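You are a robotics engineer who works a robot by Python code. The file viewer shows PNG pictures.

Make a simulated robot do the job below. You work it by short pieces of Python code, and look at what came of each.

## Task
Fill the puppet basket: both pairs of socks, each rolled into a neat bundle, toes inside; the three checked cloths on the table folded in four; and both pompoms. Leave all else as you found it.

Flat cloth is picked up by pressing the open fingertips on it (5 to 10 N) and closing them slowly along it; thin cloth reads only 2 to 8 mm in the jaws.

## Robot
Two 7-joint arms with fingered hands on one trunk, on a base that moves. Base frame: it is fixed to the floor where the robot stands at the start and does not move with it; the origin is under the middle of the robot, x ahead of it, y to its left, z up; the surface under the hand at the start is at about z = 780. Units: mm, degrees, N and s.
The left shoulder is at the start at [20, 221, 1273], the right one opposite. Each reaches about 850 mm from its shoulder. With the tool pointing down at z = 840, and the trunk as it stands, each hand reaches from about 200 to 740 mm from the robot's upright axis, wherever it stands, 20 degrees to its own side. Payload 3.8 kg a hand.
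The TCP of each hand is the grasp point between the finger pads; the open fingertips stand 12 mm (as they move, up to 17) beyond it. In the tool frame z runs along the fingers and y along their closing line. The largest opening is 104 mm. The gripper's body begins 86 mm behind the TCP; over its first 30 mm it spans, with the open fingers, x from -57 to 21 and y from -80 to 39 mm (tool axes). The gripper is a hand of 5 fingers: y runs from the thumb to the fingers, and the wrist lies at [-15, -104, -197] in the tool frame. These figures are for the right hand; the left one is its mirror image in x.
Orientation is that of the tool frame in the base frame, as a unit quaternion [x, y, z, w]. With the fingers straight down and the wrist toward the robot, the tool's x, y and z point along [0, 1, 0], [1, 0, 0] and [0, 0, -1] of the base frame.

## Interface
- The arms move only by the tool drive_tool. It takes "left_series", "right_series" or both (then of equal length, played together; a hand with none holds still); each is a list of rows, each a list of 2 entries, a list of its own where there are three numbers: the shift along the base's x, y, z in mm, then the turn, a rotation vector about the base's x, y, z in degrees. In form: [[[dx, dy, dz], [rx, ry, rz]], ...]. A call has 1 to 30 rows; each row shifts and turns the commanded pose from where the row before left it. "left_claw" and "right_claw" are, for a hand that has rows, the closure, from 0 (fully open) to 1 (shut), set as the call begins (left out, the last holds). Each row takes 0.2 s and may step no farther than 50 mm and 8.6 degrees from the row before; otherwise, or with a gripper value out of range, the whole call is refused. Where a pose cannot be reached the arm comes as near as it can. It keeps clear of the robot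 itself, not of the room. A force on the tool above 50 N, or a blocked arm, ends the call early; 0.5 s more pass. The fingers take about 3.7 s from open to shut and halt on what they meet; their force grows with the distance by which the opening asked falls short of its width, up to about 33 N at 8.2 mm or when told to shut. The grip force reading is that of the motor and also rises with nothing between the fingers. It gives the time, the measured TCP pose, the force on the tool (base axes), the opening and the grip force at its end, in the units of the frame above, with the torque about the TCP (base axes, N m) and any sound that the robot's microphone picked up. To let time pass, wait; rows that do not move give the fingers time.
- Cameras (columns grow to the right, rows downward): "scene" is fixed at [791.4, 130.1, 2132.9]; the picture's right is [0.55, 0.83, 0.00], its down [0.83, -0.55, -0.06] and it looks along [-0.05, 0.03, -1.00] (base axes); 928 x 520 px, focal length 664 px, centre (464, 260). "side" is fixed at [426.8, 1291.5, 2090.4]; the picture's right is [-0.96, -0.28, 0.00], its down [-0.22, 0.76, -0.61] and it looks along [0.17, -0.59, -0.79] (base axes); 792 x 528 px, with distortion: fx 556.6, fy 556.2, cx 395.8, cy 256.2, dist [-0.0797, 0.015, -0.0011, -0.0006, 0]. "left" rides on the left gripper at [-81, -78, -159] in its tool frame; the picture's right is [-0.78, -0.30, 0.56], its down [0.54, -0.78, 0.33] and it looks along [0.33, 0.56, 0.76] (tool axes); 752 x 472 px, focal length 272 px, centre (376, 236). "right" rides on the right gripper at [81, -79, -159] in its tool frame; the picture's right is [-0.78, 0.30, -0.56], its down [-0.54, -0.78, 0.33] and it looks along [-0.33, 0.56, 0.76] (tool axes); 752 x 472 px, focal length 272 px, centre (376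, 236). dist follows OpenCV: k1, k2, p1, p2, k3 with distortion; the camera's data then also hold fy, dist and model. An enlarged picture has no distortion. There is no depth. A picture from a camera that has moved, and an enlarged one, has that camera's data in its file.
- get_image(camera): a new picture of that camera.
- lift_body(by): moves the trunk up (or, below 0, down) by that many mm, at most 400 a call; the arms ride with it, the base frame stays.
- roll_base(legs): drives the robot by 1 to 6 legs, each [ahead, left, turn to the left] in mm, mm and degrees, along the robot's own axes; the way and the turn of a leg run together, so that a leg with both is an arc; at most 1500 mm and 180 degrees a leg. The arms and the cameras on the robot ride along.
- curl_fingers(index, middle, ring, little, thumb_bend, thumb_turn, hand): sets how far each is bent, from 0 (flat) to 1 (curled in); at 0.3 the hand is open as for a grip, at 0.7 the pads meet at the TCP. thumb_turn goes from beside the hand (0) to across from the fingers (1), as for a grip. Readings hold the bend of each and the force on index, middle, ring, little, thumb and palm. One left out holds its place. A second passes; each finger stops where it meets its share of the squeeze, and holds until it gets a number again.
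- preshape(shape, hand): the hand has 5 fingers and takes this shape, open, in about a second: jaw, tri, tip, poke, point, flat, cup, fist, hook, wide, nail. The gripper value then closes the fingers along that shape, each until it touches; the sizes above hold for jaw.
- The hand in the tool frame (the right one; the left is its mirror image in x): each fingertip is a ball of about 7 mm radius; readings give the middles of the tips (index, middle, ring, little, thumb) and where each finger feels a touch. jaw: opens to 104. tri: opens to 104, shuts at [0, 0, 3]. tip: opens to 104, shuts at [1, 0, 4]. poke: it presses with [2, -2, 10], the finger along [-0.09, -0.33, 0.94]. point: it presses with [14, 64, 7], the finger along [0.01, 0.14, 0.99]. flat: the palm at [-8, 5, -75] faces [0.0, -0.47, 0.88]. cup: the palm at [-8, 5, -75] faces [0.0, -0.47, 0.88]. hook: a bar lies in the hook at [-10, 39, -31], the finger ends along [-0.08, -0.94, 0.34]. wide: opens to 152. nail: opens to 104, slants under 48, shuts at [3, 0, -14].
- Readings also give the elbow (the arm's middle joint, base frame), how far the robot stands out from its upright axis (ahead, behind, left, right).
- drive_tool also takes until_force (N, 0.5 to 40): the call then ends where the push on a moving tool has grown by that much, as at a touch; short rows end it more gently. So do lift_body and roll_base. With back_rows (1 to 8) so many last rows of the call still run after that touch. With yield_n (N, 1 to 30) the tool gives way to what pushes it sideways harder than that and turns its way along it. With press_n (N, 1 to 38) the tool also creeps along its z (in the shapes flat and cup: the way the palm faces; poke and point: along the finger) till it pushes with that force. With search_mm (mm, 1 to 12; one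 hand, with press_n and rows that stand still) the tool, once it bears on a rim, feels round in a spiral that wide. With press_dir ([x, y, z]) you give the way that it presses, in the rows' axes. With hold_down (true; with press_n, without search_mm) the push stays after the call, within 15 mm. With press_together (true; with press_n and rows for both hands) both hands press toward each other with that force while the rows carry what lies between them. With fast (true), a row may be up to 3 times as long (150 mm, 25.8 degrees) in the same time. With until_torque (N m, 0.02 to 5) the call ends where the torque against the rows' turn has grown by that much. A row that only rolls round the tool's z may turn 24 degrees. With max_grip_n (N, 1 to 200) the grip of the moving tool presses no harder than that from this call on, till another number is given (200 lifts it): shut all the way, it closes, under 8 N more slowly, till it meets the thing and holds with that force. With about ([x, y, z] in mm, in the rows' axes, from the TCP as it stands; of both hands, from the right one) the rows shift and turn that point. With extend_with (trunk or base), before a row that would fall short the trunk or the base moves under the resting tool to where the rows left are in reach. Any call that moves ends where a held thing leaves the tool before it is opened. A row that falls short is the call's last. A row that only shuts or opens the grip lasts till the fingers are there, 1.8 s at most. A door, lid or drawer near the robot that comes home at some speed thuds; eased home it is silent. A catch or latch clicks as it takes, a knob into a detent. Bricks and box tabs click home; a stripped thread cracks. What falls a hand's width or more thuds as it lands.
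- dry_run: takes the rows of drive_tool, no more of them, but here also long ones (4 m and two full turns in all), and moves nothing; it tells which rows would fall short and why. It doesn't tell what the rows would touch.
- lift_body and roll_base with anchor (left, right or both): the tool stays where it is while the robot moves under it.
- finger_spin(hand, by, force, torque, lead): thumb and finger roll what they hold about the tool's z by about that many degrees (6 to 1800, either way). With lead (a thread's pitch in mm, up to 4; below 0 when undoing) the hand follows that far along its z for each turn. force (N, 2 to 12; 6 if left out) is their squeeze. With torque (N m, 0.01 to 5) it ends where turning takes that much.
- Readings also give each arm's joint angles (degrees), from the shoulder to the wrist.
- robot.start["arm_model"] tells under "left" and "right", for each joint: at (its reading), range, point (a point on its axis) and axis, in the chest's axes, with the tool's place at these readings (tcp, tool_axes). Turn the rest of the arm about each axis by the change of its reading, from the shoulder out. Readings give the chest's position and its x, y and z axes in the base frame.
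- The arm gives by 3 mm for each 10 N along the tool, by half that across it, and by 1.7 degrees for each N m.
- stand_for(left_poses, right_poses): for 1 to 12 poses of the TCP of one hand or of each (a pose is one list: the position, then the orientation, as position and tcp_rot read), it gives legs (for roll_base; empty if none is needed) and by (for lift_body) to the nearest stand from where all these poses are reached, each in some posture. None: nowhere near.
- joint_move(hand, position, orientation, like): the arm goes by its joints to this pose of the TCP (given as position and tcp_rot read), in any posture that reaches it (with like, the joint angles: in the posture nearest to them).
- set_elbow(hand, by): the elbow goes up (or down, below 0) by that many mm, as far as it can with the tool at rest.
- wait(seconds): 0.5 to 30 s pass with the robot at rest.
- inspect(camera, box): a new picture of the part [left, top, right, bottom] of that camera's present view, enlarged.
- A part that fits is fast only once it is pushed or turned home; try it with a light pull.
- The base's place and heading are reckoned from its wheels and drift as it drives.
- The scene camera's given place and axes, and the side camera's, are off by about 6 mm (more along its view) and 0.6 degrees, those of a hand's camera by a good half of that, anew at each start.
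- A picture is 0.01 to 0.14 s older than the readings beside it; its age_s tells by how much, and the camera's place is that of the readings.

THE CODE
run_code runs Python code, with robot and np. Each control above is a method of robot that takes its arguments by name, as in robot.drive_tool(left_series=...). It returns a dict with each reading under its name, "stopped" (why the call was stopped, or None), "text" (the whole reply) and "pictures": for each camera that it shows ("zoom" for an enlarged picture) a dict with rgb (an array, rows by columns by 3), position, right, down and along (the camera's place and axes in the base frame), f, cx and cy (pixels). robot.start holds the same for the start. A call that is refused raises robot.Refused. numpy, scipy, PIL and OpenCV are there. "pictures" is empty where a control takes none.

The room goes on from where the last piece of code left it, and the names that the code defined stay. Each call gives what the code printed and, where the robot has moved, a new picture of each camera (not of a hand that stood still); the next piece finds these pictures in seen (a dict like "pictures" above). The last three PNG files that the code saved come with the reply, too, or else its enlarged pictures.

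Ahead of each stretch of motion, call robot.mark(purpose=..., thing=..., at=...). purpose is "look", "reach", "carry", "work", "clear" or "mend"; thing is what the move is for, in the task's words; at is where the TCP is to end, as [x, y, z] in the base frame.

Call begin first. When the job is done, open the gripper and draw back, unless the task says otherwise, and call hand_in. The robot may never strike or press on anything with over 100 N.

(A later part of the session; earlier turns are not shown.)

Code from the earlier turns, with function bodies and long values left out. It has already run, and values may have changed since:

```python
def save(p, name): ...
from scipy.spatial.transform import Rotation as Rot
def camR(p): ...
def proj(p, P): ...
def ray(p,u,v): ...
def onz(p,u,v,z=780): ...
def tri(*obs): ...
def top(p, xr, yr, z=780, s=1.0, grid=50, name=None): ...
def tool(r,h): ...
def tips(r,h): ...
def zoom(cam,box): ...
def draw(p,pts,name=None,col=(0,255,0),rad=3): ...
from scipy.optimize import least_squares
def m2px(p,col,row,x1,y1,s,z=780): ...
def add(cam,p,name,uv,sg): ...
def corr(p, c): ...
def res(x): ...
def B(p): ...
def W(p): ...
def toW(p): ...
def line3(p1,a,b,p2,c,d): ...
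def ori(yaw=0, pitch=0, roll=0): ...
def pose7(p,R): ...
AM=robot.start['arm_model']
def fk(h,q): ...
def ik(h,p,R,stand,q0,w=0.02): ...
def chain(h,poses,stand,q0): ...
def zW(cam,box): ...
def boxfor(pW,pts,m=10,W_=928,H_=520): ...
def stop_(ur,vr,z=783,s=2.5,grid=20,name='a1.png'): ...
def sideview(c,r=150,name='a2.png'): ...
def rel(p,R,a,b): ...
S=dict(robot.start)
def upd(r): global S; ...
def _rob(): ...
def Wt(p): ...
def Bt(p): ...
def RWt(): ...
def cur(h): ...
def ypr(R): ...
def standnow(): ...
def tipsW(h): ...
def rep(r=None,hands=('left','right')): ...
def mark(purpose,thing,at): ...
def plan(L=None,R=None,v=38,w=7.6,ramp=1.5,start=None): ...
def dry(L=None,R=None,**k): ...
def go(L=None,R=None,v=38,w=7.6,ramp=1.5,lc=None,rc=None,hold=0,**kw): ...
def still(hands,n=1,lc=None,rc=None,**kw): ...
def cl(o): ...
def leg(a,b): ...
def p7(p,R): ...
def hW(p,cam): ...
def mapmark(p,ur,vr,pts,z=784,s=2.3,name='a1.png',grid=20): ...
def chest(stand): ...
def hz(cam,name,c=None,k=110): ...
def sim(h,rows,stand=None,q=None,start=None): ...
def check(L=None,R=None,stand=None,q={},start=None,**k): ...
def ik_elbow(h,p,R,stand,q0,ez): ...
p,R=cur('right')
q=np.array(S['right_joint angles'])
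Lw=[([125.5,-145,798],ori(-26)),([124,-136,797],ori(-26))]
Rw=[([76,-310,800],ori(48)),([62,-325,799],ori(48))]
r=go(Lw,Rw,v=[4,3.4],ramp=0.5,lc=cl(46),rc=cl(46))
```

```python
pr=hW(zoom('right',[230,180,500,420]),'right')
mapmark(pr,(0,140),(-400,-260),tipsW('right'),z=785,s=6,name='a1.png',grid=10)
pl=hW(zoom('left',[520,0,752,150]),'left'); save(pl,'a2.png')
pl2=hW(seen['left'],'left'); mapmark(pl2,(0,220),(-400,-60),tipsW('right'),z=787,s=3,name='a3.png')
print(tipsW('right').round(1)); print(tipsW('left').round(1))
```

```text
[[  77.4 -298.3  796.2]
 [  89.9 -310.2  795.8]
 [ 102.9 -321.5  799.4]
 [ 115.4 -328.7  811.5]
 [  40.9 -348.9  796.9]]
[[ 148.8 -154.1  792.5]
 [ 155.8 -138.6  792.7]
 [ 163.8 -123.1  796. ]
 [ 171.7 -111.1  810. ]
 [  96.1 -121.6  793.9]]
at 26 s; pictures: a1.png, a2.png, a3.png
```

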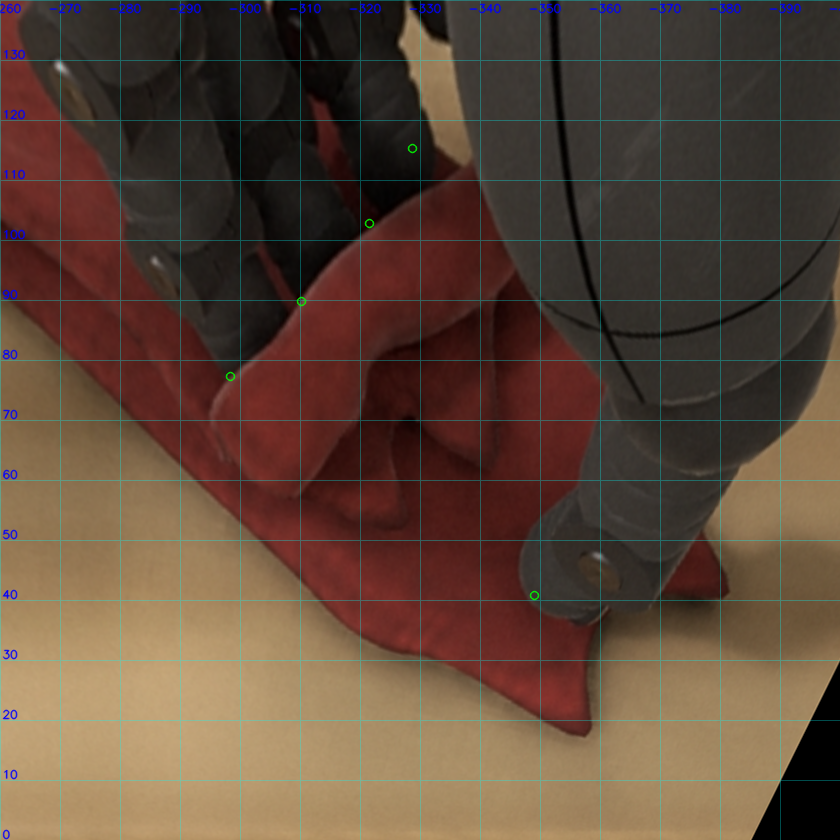

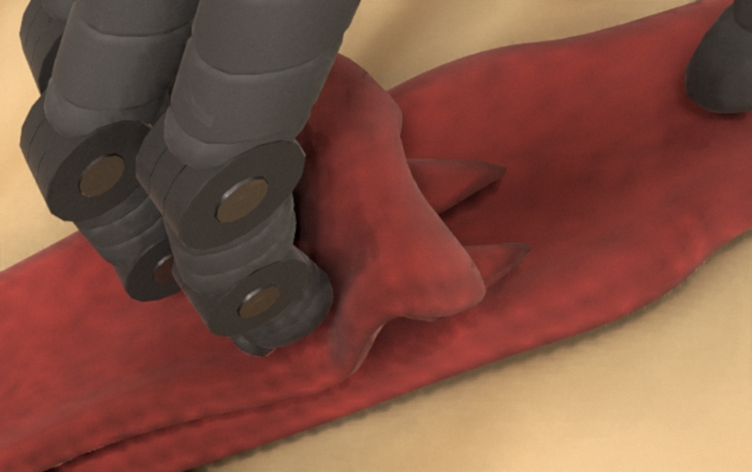

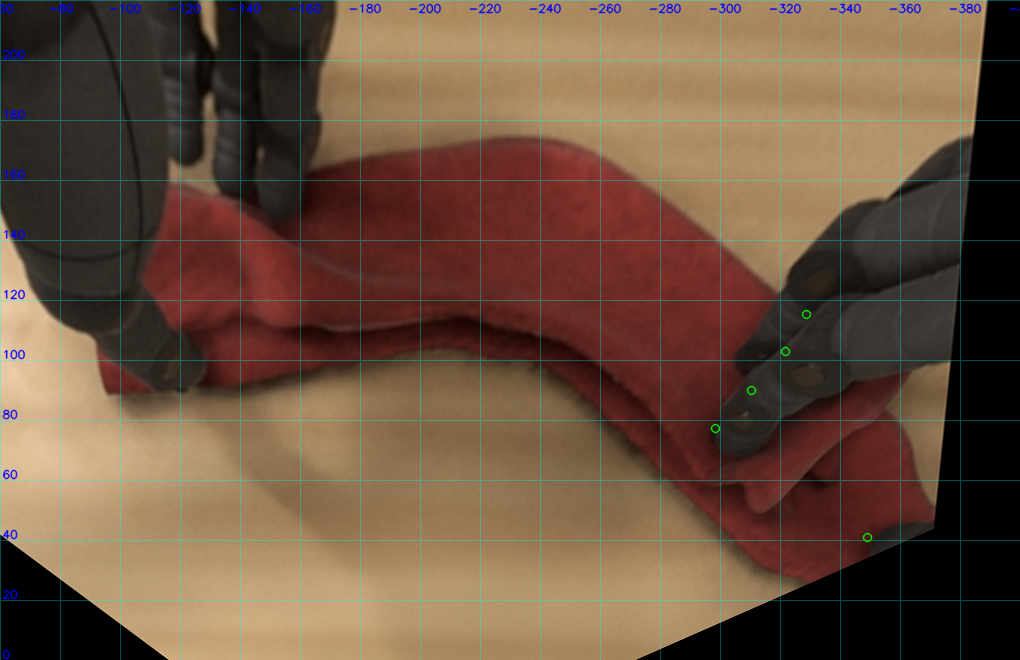

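```python
def ev(yaw): return np.array([np.cos(np.radians(yaw)),np.sin(np.radians(yaw)),0]),np.array([-np.sin(np.radians(yaw)),np.cos(np.radians(yaw)),0])
e,n_=ev(47); T0=np.array([29.5,-369,0])
def sp(s,z,x=2): return T0+e*s+n_*x+[0,0,z]
Rw=[(sp(52,824),ori(45,0,-1)),(sp(24,824),ori(42,0,-3)),(sp(16,798),ori(41,0,-3))]
Lw=[([124,-130,830],ori(-26)),([124,-95,855],ori(-26)),([124,-70,860],ori(-26))]
if check(Lw,Rw,v=20):
    mark('reach','toes of the red socks',sp(16,793))
    r=go(Lw,Rw,v=20,rc=cl(28)); 
    if not r['stopped']:
        r=still(('right',),3,press_n=5); rep(r,('right',))
        r=still(('right',),5,rc=1,press_n=5); rep(r,('right',))
    hz('right','a1.png',(370,290),100); p=hW(zoom('left',[450,40,752,230]),'left'); save(p,'a2.png'); sideview([70,-300,790],130,'a3.png');
```

```text
left 7 rows err 0.0 0.0 elbow v min 225.0 z min 936.0 wrist v min -76.0 z min 1001.0 cam z min 963.0  
   q min [ 37.  11. -61. 101.   7. -87.  41.] max [ 39.  21. -54. 116.  15. -79.  45.] end [ 37.  21. -54. 116.  15. -86.  41.]
right 7 rows err 0.0 0.0 elbow v min -362.0 z min 918.0 wrist v min -428.0 z min 996.0 cam z min 953.0  
   q min [-10.  23.  14. 114.  56. -88. -51.] max [ -2.  26.  21. 121.  58. -82. -47.] end [-10.  23.  21. 119.  56. -82. -51.]
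  > right joints allow a turn about the tool's z of: [60.0, -170.0]
  > stops so far: 1
right [  39.4 -356.   793.3] ypr [40.9  0.1 -3.3] open 27.7 grip 0.0 F [-0.   0.2  2.9] ff [0.0, 0.1, 0.0, 0.1, 0.0, 0.0] elbow [-349. -346.  918.] q [-11.  23.  21. 118.  56. -82. -52.]
t 29.1 stand [-309.    -4.1   -5.5 1182.9]
  > right joints allow a turn about the tool's z of: [60.0, -170.0]
  > stops so far: 1
right [  39.6 -356.3  793.4] ypr [40.8  0.2 -3.4] open 0.0 grip 32.6 F [ 1.3 -0.9  5.1] ff [0.1, 0.0, 0.1, 0.0, 0.0, 0.1] elbow [-349. -346.  918.] q [-11.  23.  21. 118.  56. -82. -52.]
t 32.1 stand [-309.    -4.1   -5.5 1182.8]
at 32 s; pictures: scene, right, left, side, a1.png, a2.png, a3.png
```

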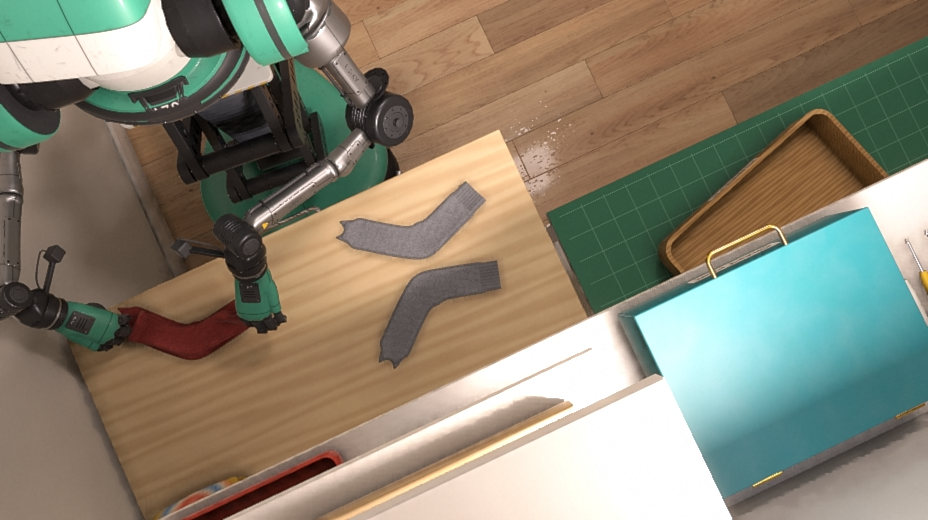

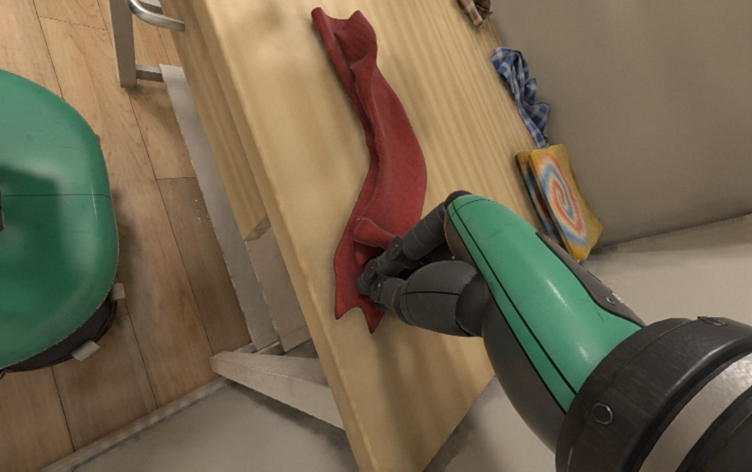

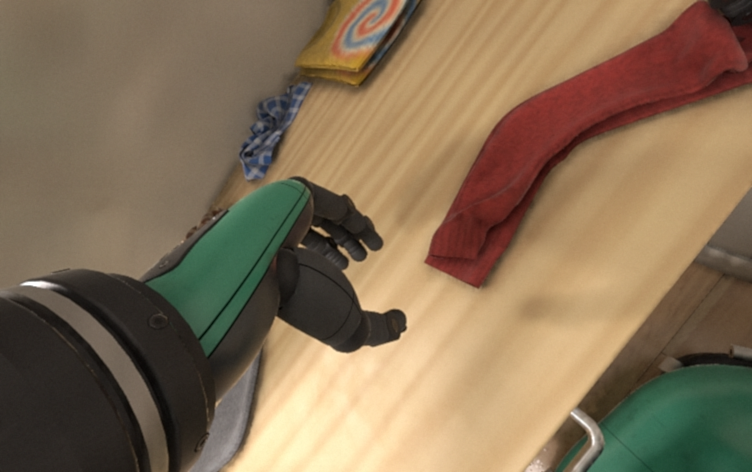

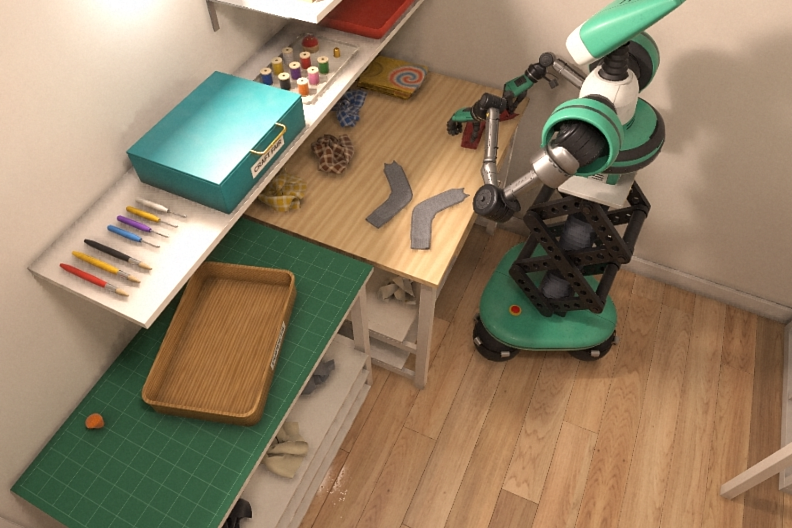

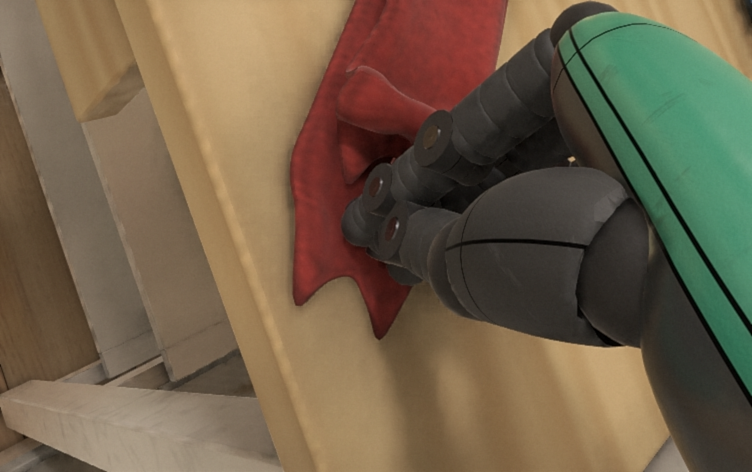

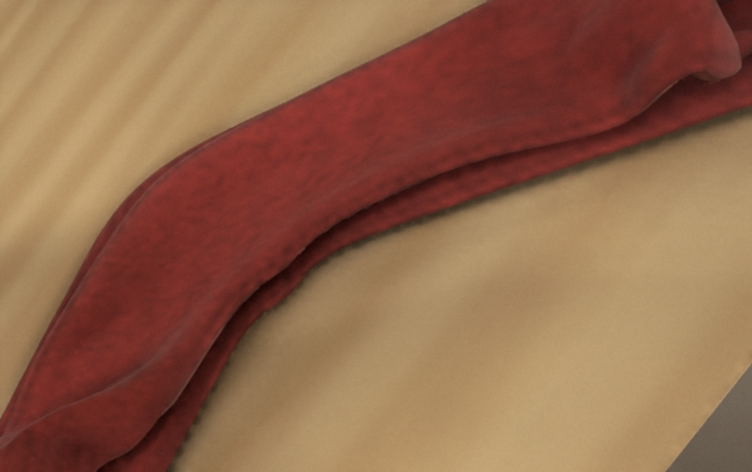

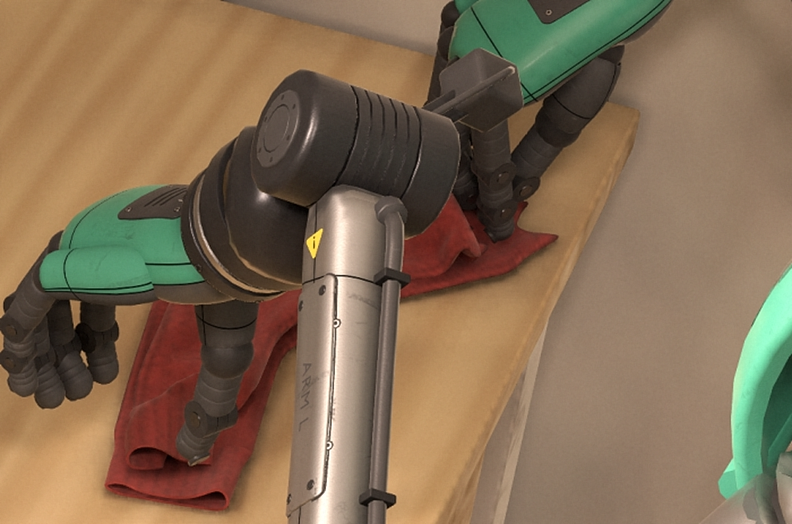

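```python
pr=hW(zoom('right',[250,150,500,370]),'right')
mapmark(pr,(-10,130),(-410,-270),tipsW('right'),z=785,s=6,name='a1.png',grid=10)
stop_((-20,240),(-420,-40),s=2.6,name='a2.png');
print(tipsW('right').round(1))
```

```text
[[  37.  -348.8  788.6]
 [  46.6 -365.1  790.1]
 [  56.9 -377.9  794.7]
 [  68.2 -387.   807.9]
 [  42.4 -355.2  791.4]]
at 32 s; pictures: a1.png, a2.png
```

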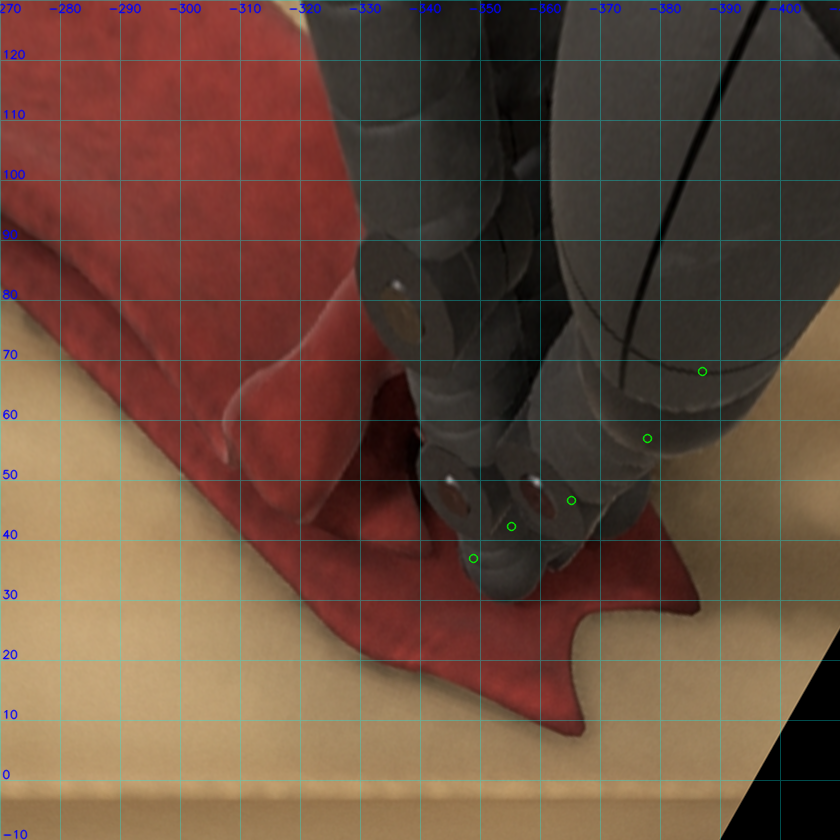

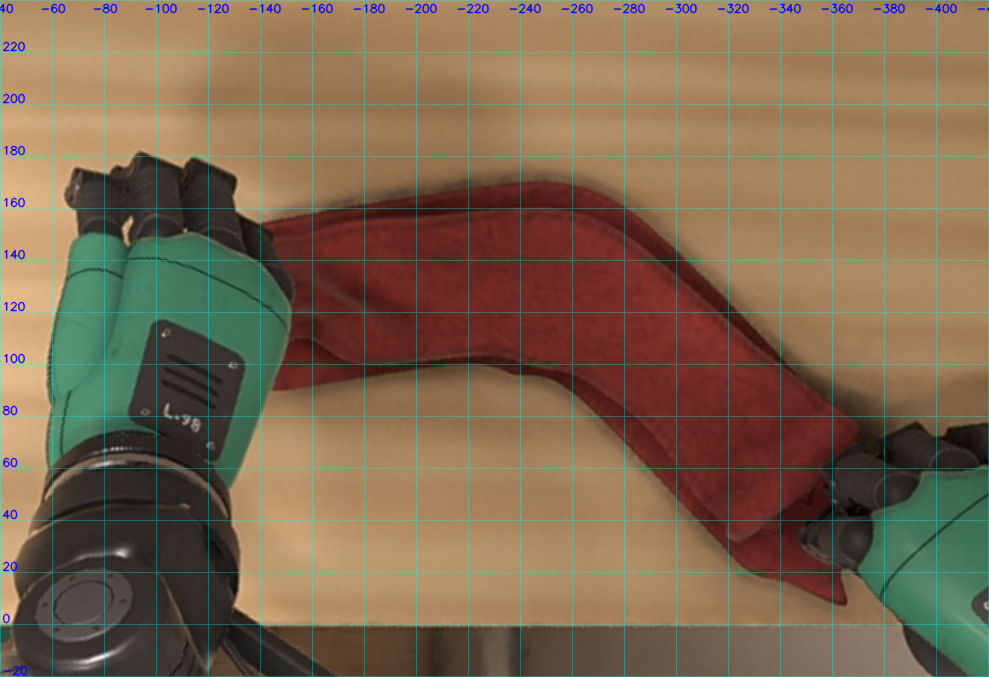

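```python
e,n_=ev(46); T0=np.array([18,-376.5,0])
Rw=[(sp(33,822),ori(43,2,-1)),(sp(50,824),ori(44,3,0)),(sp(52,799),ori(44,3,0))]
if check(None,Rw,v=12):
    mark('mend','toes of the red socks',sp(52,794))
    r=go(None,Rw,v=[10,7,12],rc=cl(48))
    if not r['stopped']:
        r=still(('right',),4,press_n=6); rep(r,('right',)); print(tipsW('right').round(1))
        r=still(('right',),6,rc=1,press_n=6); rep(r,('right',)); print(tipsW('right').round(1))
    hz('right','a1.png',(370,290),100); sideview([70,-320,790],110,'a3.png');
```

```text
right 8 rows err 0.0 0.0 elbow v min -356.0 z min 915.0 wrist v min -435.0 z min 990.0 cam z min 952.0  
   q min [-10.  23.  19. 115.  56. -87. -52.] max [ -6.  25.  23. 119.  61. -82. -50.] end [ -7.  23.  19. 115.  60. -84. -52.]
at 32 s; pictures: none, as the robot has not moved
```

```python
Rw=[(sp(35,822),ori(41,0,-2)),(sp(50,824),ori(43,2,0)),(sp(52,799),ori(43,3,0))]
if check(None,Rw,v=12):
    mark('mend','toes of the red socks',sp(52,794))
    r=go(None,Rw,v=[10,7,12],rc=cl(48))
    if not r['stopped']:
        r=still(('right',),4,press_n=6); rep(r,('right',)); print(tipsW('right').round(1))
        r=still(('right',),6,rc=1,press_n=6); rep(r,('right',)); print(tipsW('right').round(1))
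    hz('right','a1.png',(370,290),100); sideview([70,-320,790],110,'a3.png');
```

```text
right 8 rows err 0.0 0.0 elbow v min -356.0 z min 914.0 wrist v min -428.0 z min 990.0 cam z min 952.0  
   q min [-10.  23.  19. 116.  56. -87. -52.] max [ -6.  24.  22. 121.  60. -82. -48.] end [ -7.  23.  19. 116.  59. -83. -52.]
  > right joints allow a turn about the tool's z of: [70.0, -170.0]
  > stops so far: 1
right [  52.6 -337.3  793.9] ypr [43.1  2.6  0.2] open 48.3 grip 0.1 F [-0.5 -0.7  6.1] ff [0.1, 0.0, 0.0, 0.1, 0.3, 0.0] elbow [-331. -349.  915.] q [ -7.  24.  19. 115.  59. -83. -52.]
t 35.5 stand [-309.    -4.1   -5.5 1183. ]
[[  71.7 -311.4  790.9]
 [  82.9 -324.8  791. ]
 [  94.4 -334.8  794.2]
 [ 107.3 -345.8  806.8]
 [  29.  -359.7  789.4]]
  > right joints allow a turn about the tool's z of: [70.0, -170.0]
  > stops so far: 1
right [  53.3 -336.9  795.1] ypr [42.9  3.   0. ] open 0.0 grip 32.8 F [-0.5 -0.2  7.3] ff [0.0, 0.1, 0.1, 0.1, 0.1, 0.0] elbow [-332. -349.  915.] q [ -7.  23.  19. 115.  59. -82. -52.]
t 38.9 stand [-309.    -4.2   -5.5 1183. ]
[[  54.6 -327.7  790.5]
 [  62.1 -338.5  791.5]
 [  71.6 -356.2  794.2]
 [  83.5 -367.   806.7]
 [  44.3 -341.9  792. ]]
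at 39 s; pictures: scene, right, side, a1.png, a3.png
```

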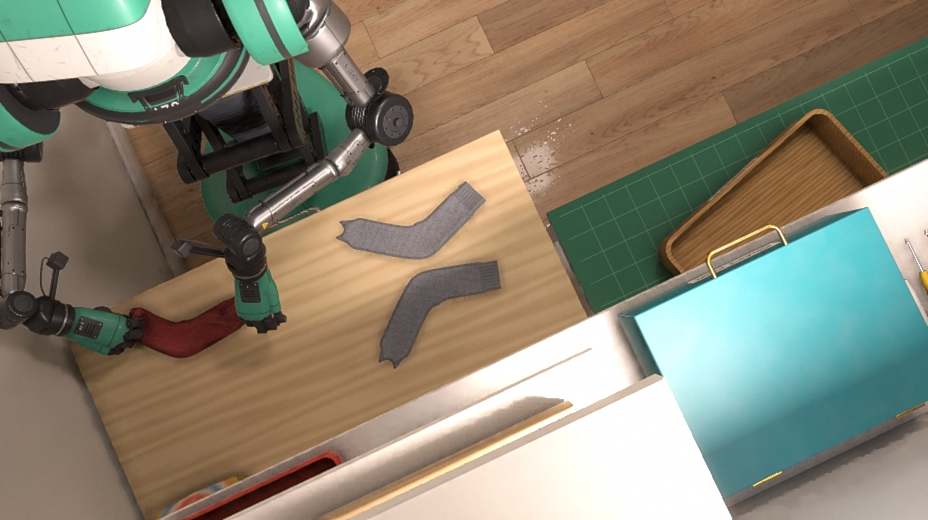

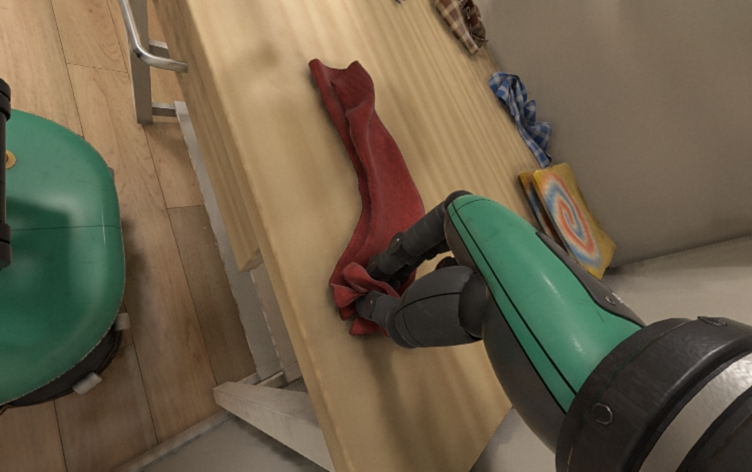

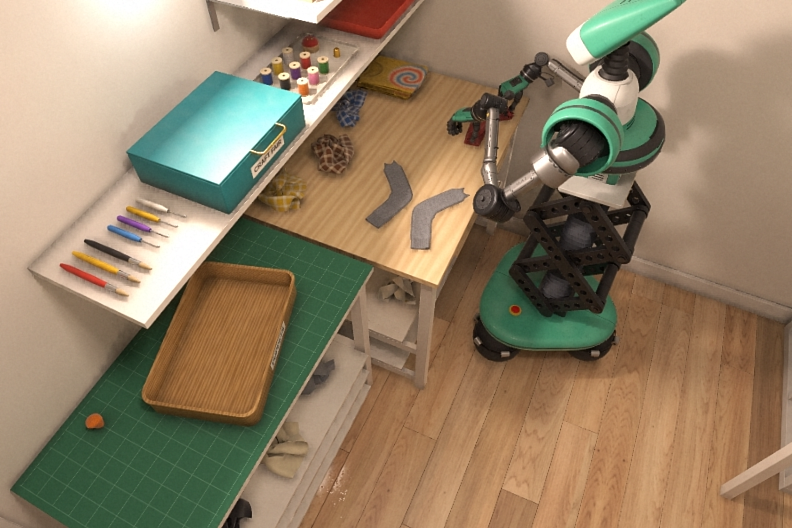

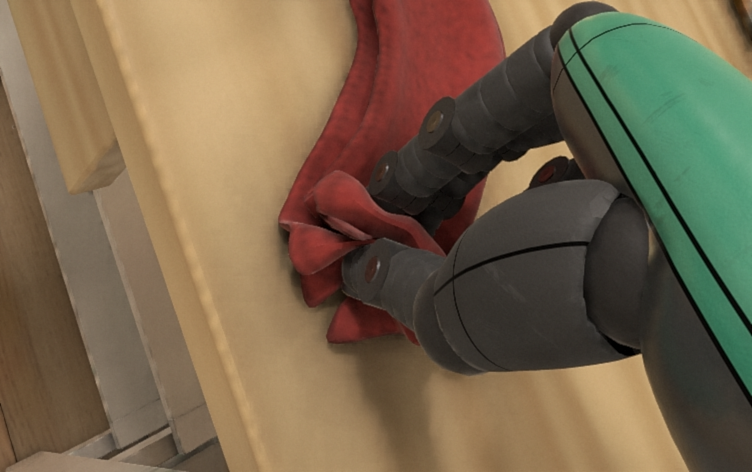

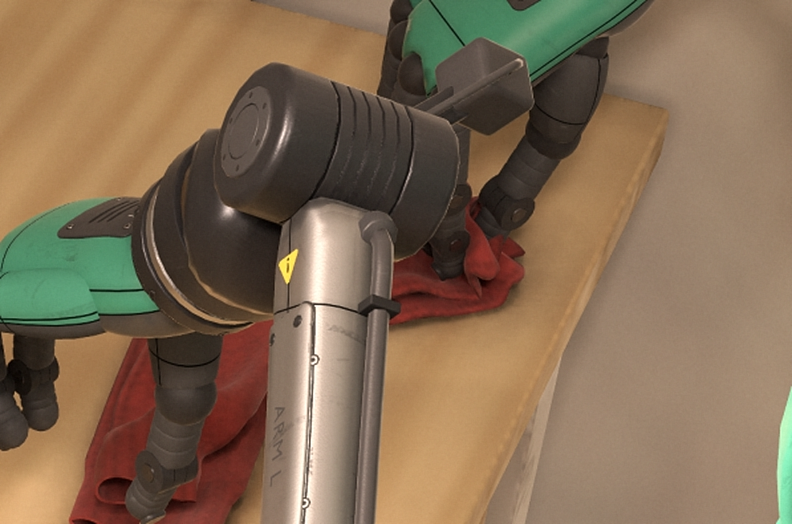

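```python
Rw=[(sp(56,815),ori(44,-8,0)),(sp(80,832),ori(46,-24,0)),(sp(108,826),ori(48,-38,0)),(sp(122,808),ori(50,-44,0))]
Lw=[([145,-50,868],ori(-26)),([190,0,875],ori(-24)),([235,50,880],ori(-22)),([260,80,880],ori(-20))]
if check(Lw,Rw,v=30,w=5):
    mark('work','roll the red socks',sp(122,808))
    r=go(Lw,Rw,v=30,w=5); rep(r,('right',)); print(tipsW('right').round(1))
    hz('right','a1.png',(370,270),120); stop_((-20,240),(-420,-40),s=2.6,name='a2.png'); sideview([100,-290,790],110,'a3.png');
```

```text
left 12 rows err 0.0 0.0 elbow v min 278.0 z min 947.0 wrist v min -9.0 z min 1058.0 cam z min 1020.0  
   q min [ 37.  21. -54. 103.  15. -86.  26.] max [ 42.  34. -38. 116.  33. -76.  41.] end [ 42.  34. -38. 103.  33. -76.  26.]
right 12 rows err 0.0 0.0 elbow v min -383.0 z min 916.0 wrist v min -423.0 z min 993.0 cam z min 955.0  
   q min [  -6.   24.  -27.   94.   31. -113.  -50.] max [ 33.  31.  18. 117.  58. -84. -29.] end [  33.   25.  -27.   94.   31. -113.  -29.]
  > left joints allow a turn about the tool's z of: [130.0, -70.0]
  > right joints allow a turn about the tool's z of: [60.0, -80.0]
  > stops so far: 1
right [ 100.6 -287.5  804.6] ypr [ 50.  -44.2   0. ] open 0.0 grip 32.7 F [-0.  -0.6  0.5] ff [0.0, 0.0, 0.0, 0.0, 0.0, 0.0] elbow [-145. -385.  975.] q [  38.   33.  -37.   94.   42. -108.  -23.]
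t 42.0 stand [-309.    -4.1   -5.5 1182.9]
[[  97.1 -282.6  796.1]
 [ 108.1 -293.8  798.9]
 [ 120.7 -304.9  803.7]
 [ 139.4 -307.5  811.2]
 [  93.7 -293.8  807.8]]
at 42 s; pictures: scene, right, left, side, a1.png, a2.png, a3.png
```

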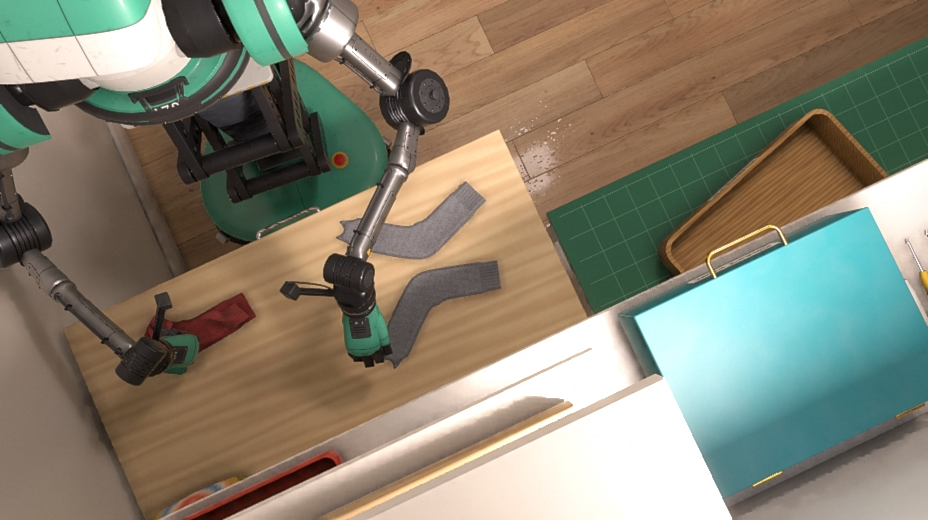

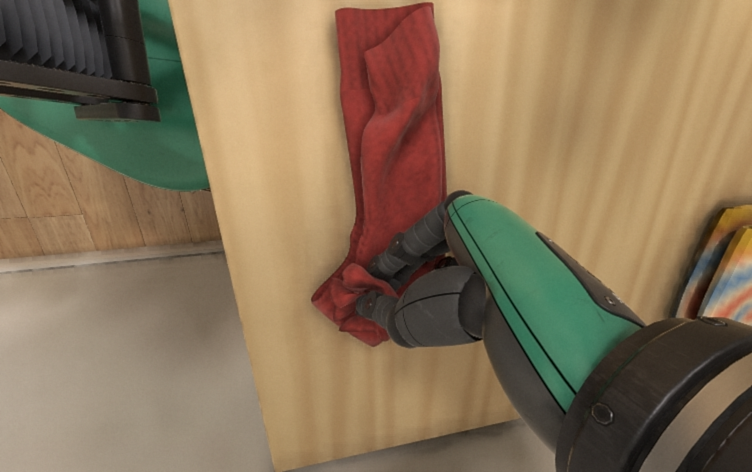

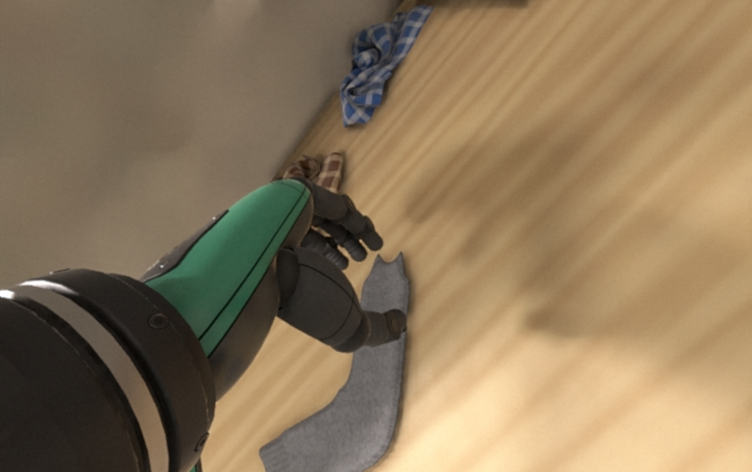

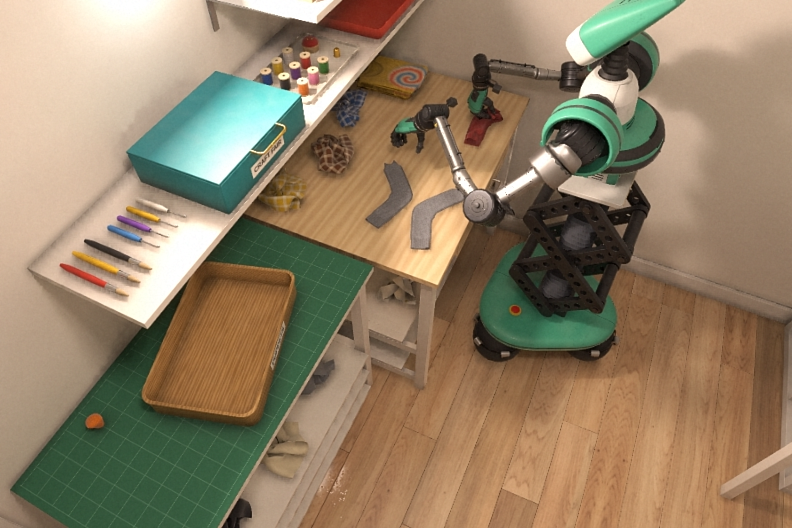

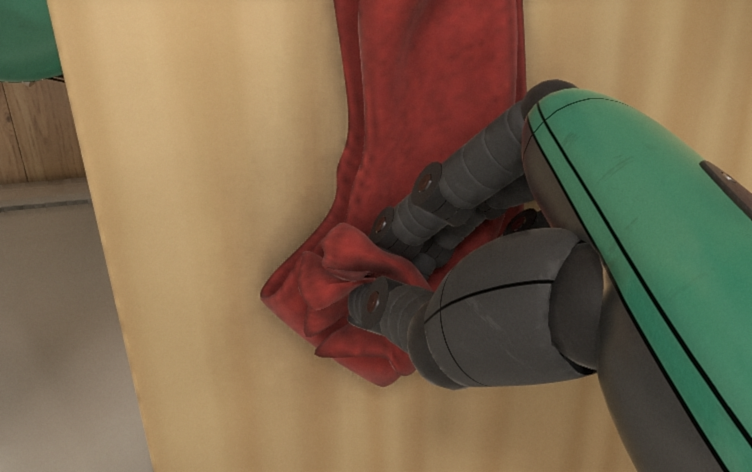

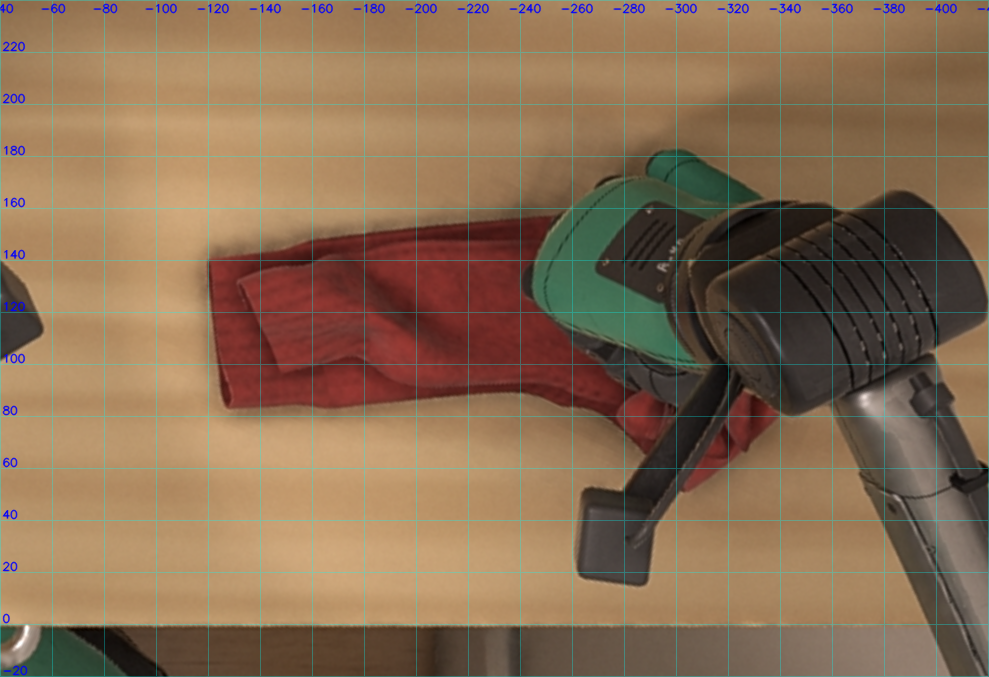

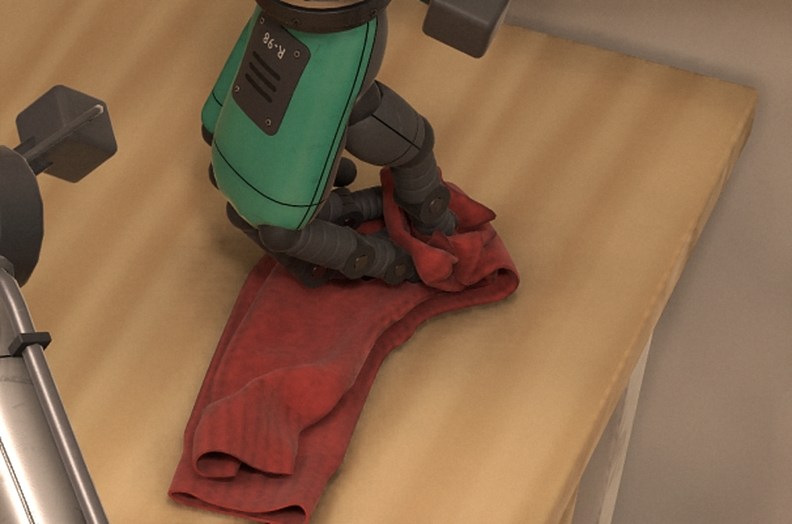

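```python
def bythumb(tp,R,o): return (np.array(tp,float)-R.apply([0,-(o/2+7.5),3]),R)
Rw=[bythumb(sp(118,809,3),ori(52,-26),14),bythumb(sp(124,804,3),ori(54,-5),30)]
if check(None,Rw,v=10,w=7):
    r=go(None,Rw,v=10,w=7,ramp=0.5,rc=cl(30)); rep(r,('right',)); print(tipsW('right').round(1))
    hz('right','a1.png',(370,290),120); sideview([100,-290,790],100,'a3.png');
```

```text
right 8 rows err 0.0 0.0 elbow v min -416.0 z min 957.0 wrist v min -346.0 z min 1011.0 cam z min 970.0  
   q min [  15.   33.  -36.   95.   42. -107.  -38.] max [ 38.  40. -13. 107.  61. -78. -23.] end [ 15.  40. -13. 107.  61. -78. -38.]
at 42 s; pictures: none, as the robot has not moved
```

```python
stn=(-305,82,0,1183)
q2,ep,er,pts=ik('right',*cur('right'),stn,S['right_joint angles']); print(q2.round(),ep,pts[3].round())
seq=Rw+[(sp(105,825),ori(58,20)),(sp(105,800),ori(58,22)),([120,-240,810],ori(85,-45)),([120,-240,805],ori(88,28)),([115,-190,810],ori(95,-45)),([115,-190,808],ori(95,30)),([110,-130,812],ori(95,-45))]
check(None,seq,stand=stn,q={'right':q2})
mark('work','roll the red socks: step left, away from the wall',cur('right')[0])
r=upd(robot.roll_base(legs=[leg(standnow(),stn)],anchor='right')); rep(r)
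if check(None,Rw,v=10,w=7):
    mark('work','roll the red socks',Rw[-1][0])
    r=go(None,Rw,v=10,w=7,ramp=0.5,rc=cl(30)); rep(r,('right',)); print(tipsW('right').round(1))
hz('right','a1.png',(370,290),120); sideview([100,-290,790],100,'a3.png');
```

```text
[  28.   49.  -25.   97.   49. -103.  -29.] 0.0029032686341404212 [-161. -349. 1001.]
right 60 rows err 0.0 0.0 elbow v min -368.0 z min 946.0 wrist v min -452.0 z min 933.0 cam z min 912.0  
   q min [  -9.   30.  -38.   72.   34. -111.  -95.] max [ 32.  52.  26. 108.  97. -75. -29.] end [  32.   30.  -38.  107.   34. -111.  -54.]
  > stops so far: 1
left [255.  218.4 880. ] ypr [-14.3  -0.2   0.4] open 46.4 grip 0.1 F [ 0.  -0.2  0. ] ff [0.0, 0.0, 0.0, 0.1, 0.0, 0.0] elbow [-94. 449. 986.] q [ 42.  34. -37. 103.  33. -76.  26.]
right [ 101.6 -289.4  804.1] ypr [ 50.  -43.8   0.3] open 0.0 grip 33.5 F [ 0.4 -0.4  0.3] ff [0.0, 0.1, 0.0, 0.0, 0.0, 0.0] elbow [-161. -353. 1002.] q [  28.   49.  -25.   97.   50. -102.  -28.]
t 44.4 stand [-3.0440e+02  7.9800e+01 -1.0000e-01  1.1829e+03]
right 8 rows err 0.0 0.0 elbow v min -372.0 z min 988.0 wrist v min -346.0 z min 1011.0 cam z min 970.0  
   q min [   0.   49.  -24.   97.   51. -101.  -48.] max [ 27.  53.   5. 105.  73. -75. -29.] end [  0.  49.   5. 104.  73. -75. -48.]
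  > right joints allow a turn about the tool's z of: [190.0, -150.0]
  > stops so far: 1
right [ 115.5 -266.3  805.3] ypr [53.9 -5.2 -0.3] open 31.9 grip 0.0 F [-0.1 -0.   0.1] ff [0.1, 0.0, 0.1, 0.0, 0.0, 0.1] elbow [-252. -371.  998.] q [ -1.  52.   4. 104.  75. -73. -48.]
t 46.3 stand [-3.0450e+02  7.9900e+01 -1.0000e-01  1.1829e+03]
[[ 123.5 -246.1  799.9]
 [ 136.9 -255.7  798.7]
 [ 149.6 -264.1  803.5]
 [ 163.9 -270.9  815. ]
 [ 102.1 -284.6  804.2]]
at 46 s; pictures: scene, right, left, side, a1.png, a3.png
```

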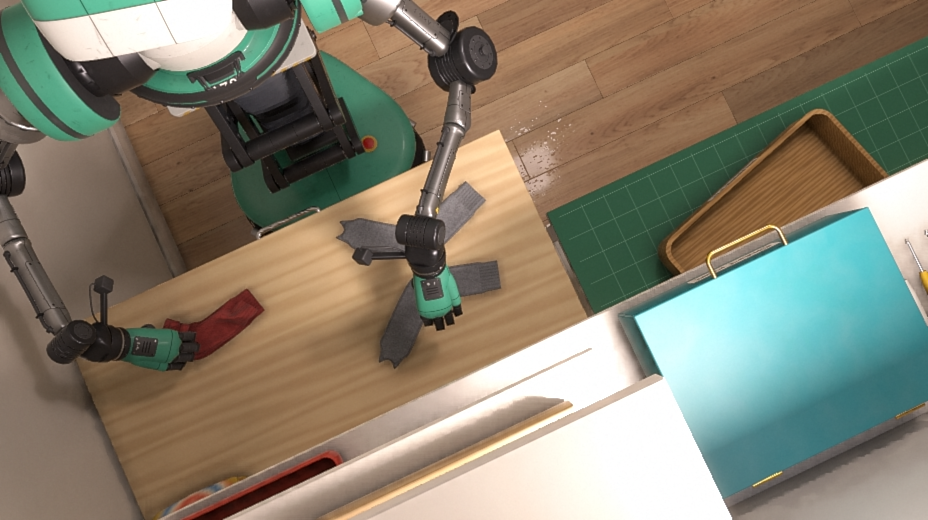

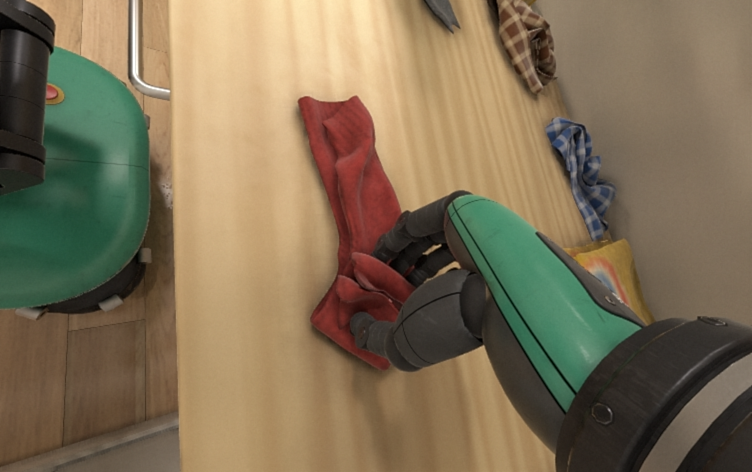

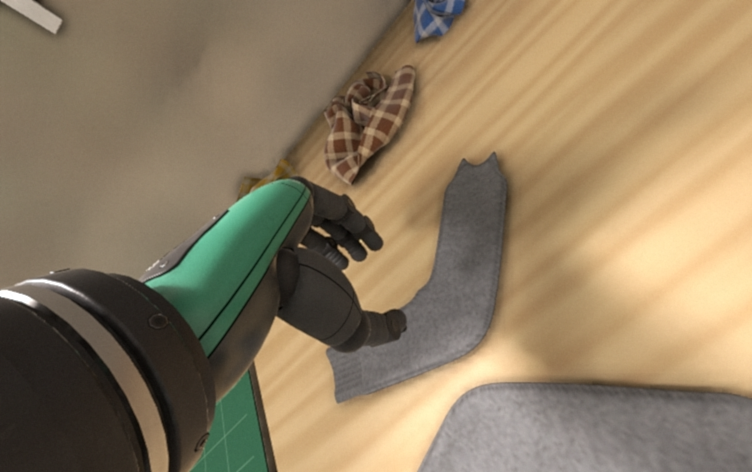

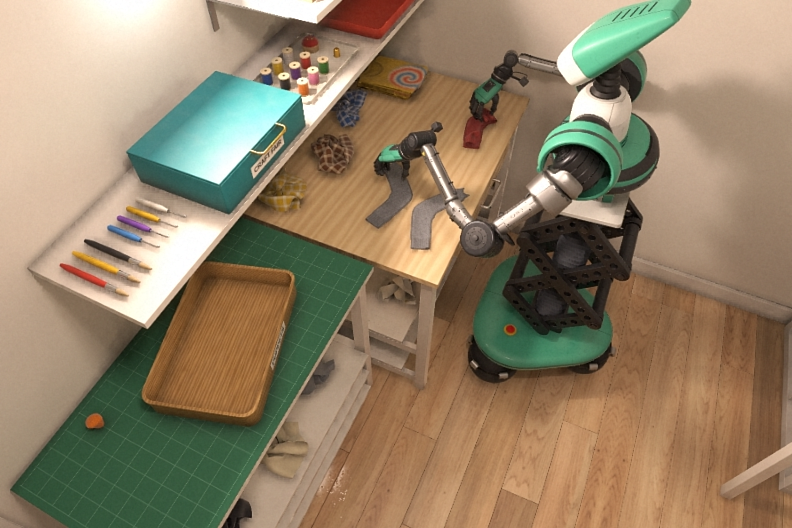

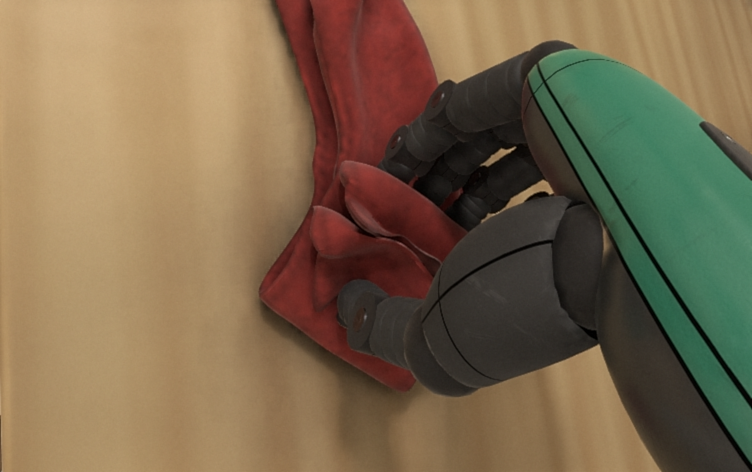

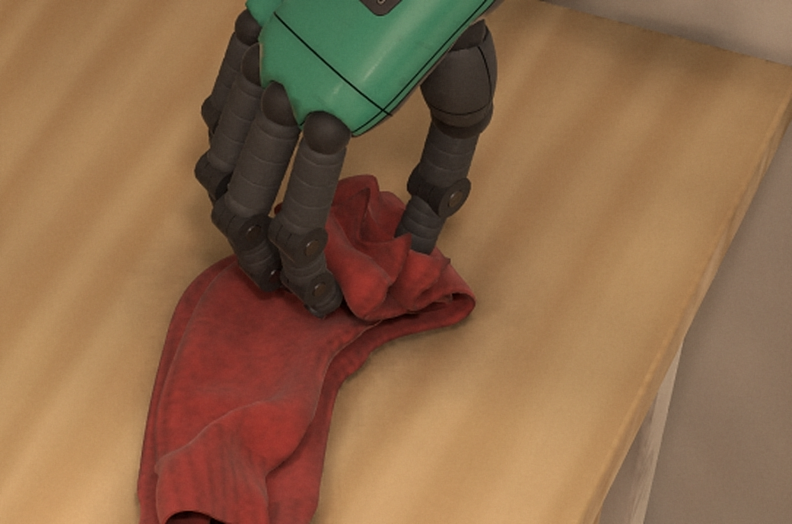

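```python
pr=hW(zoom('right',[220,80,520,400]),'right')
mapmark(pr,(40,190),(-340,-170),tipsW('right'),z=788,s=5.5,name='a1.png',grid=10)
stop_((0,220),(-380,-60),s=3,name='a2.png');
```

```text
at 46 s; pictures: a1.png, a2.png
```

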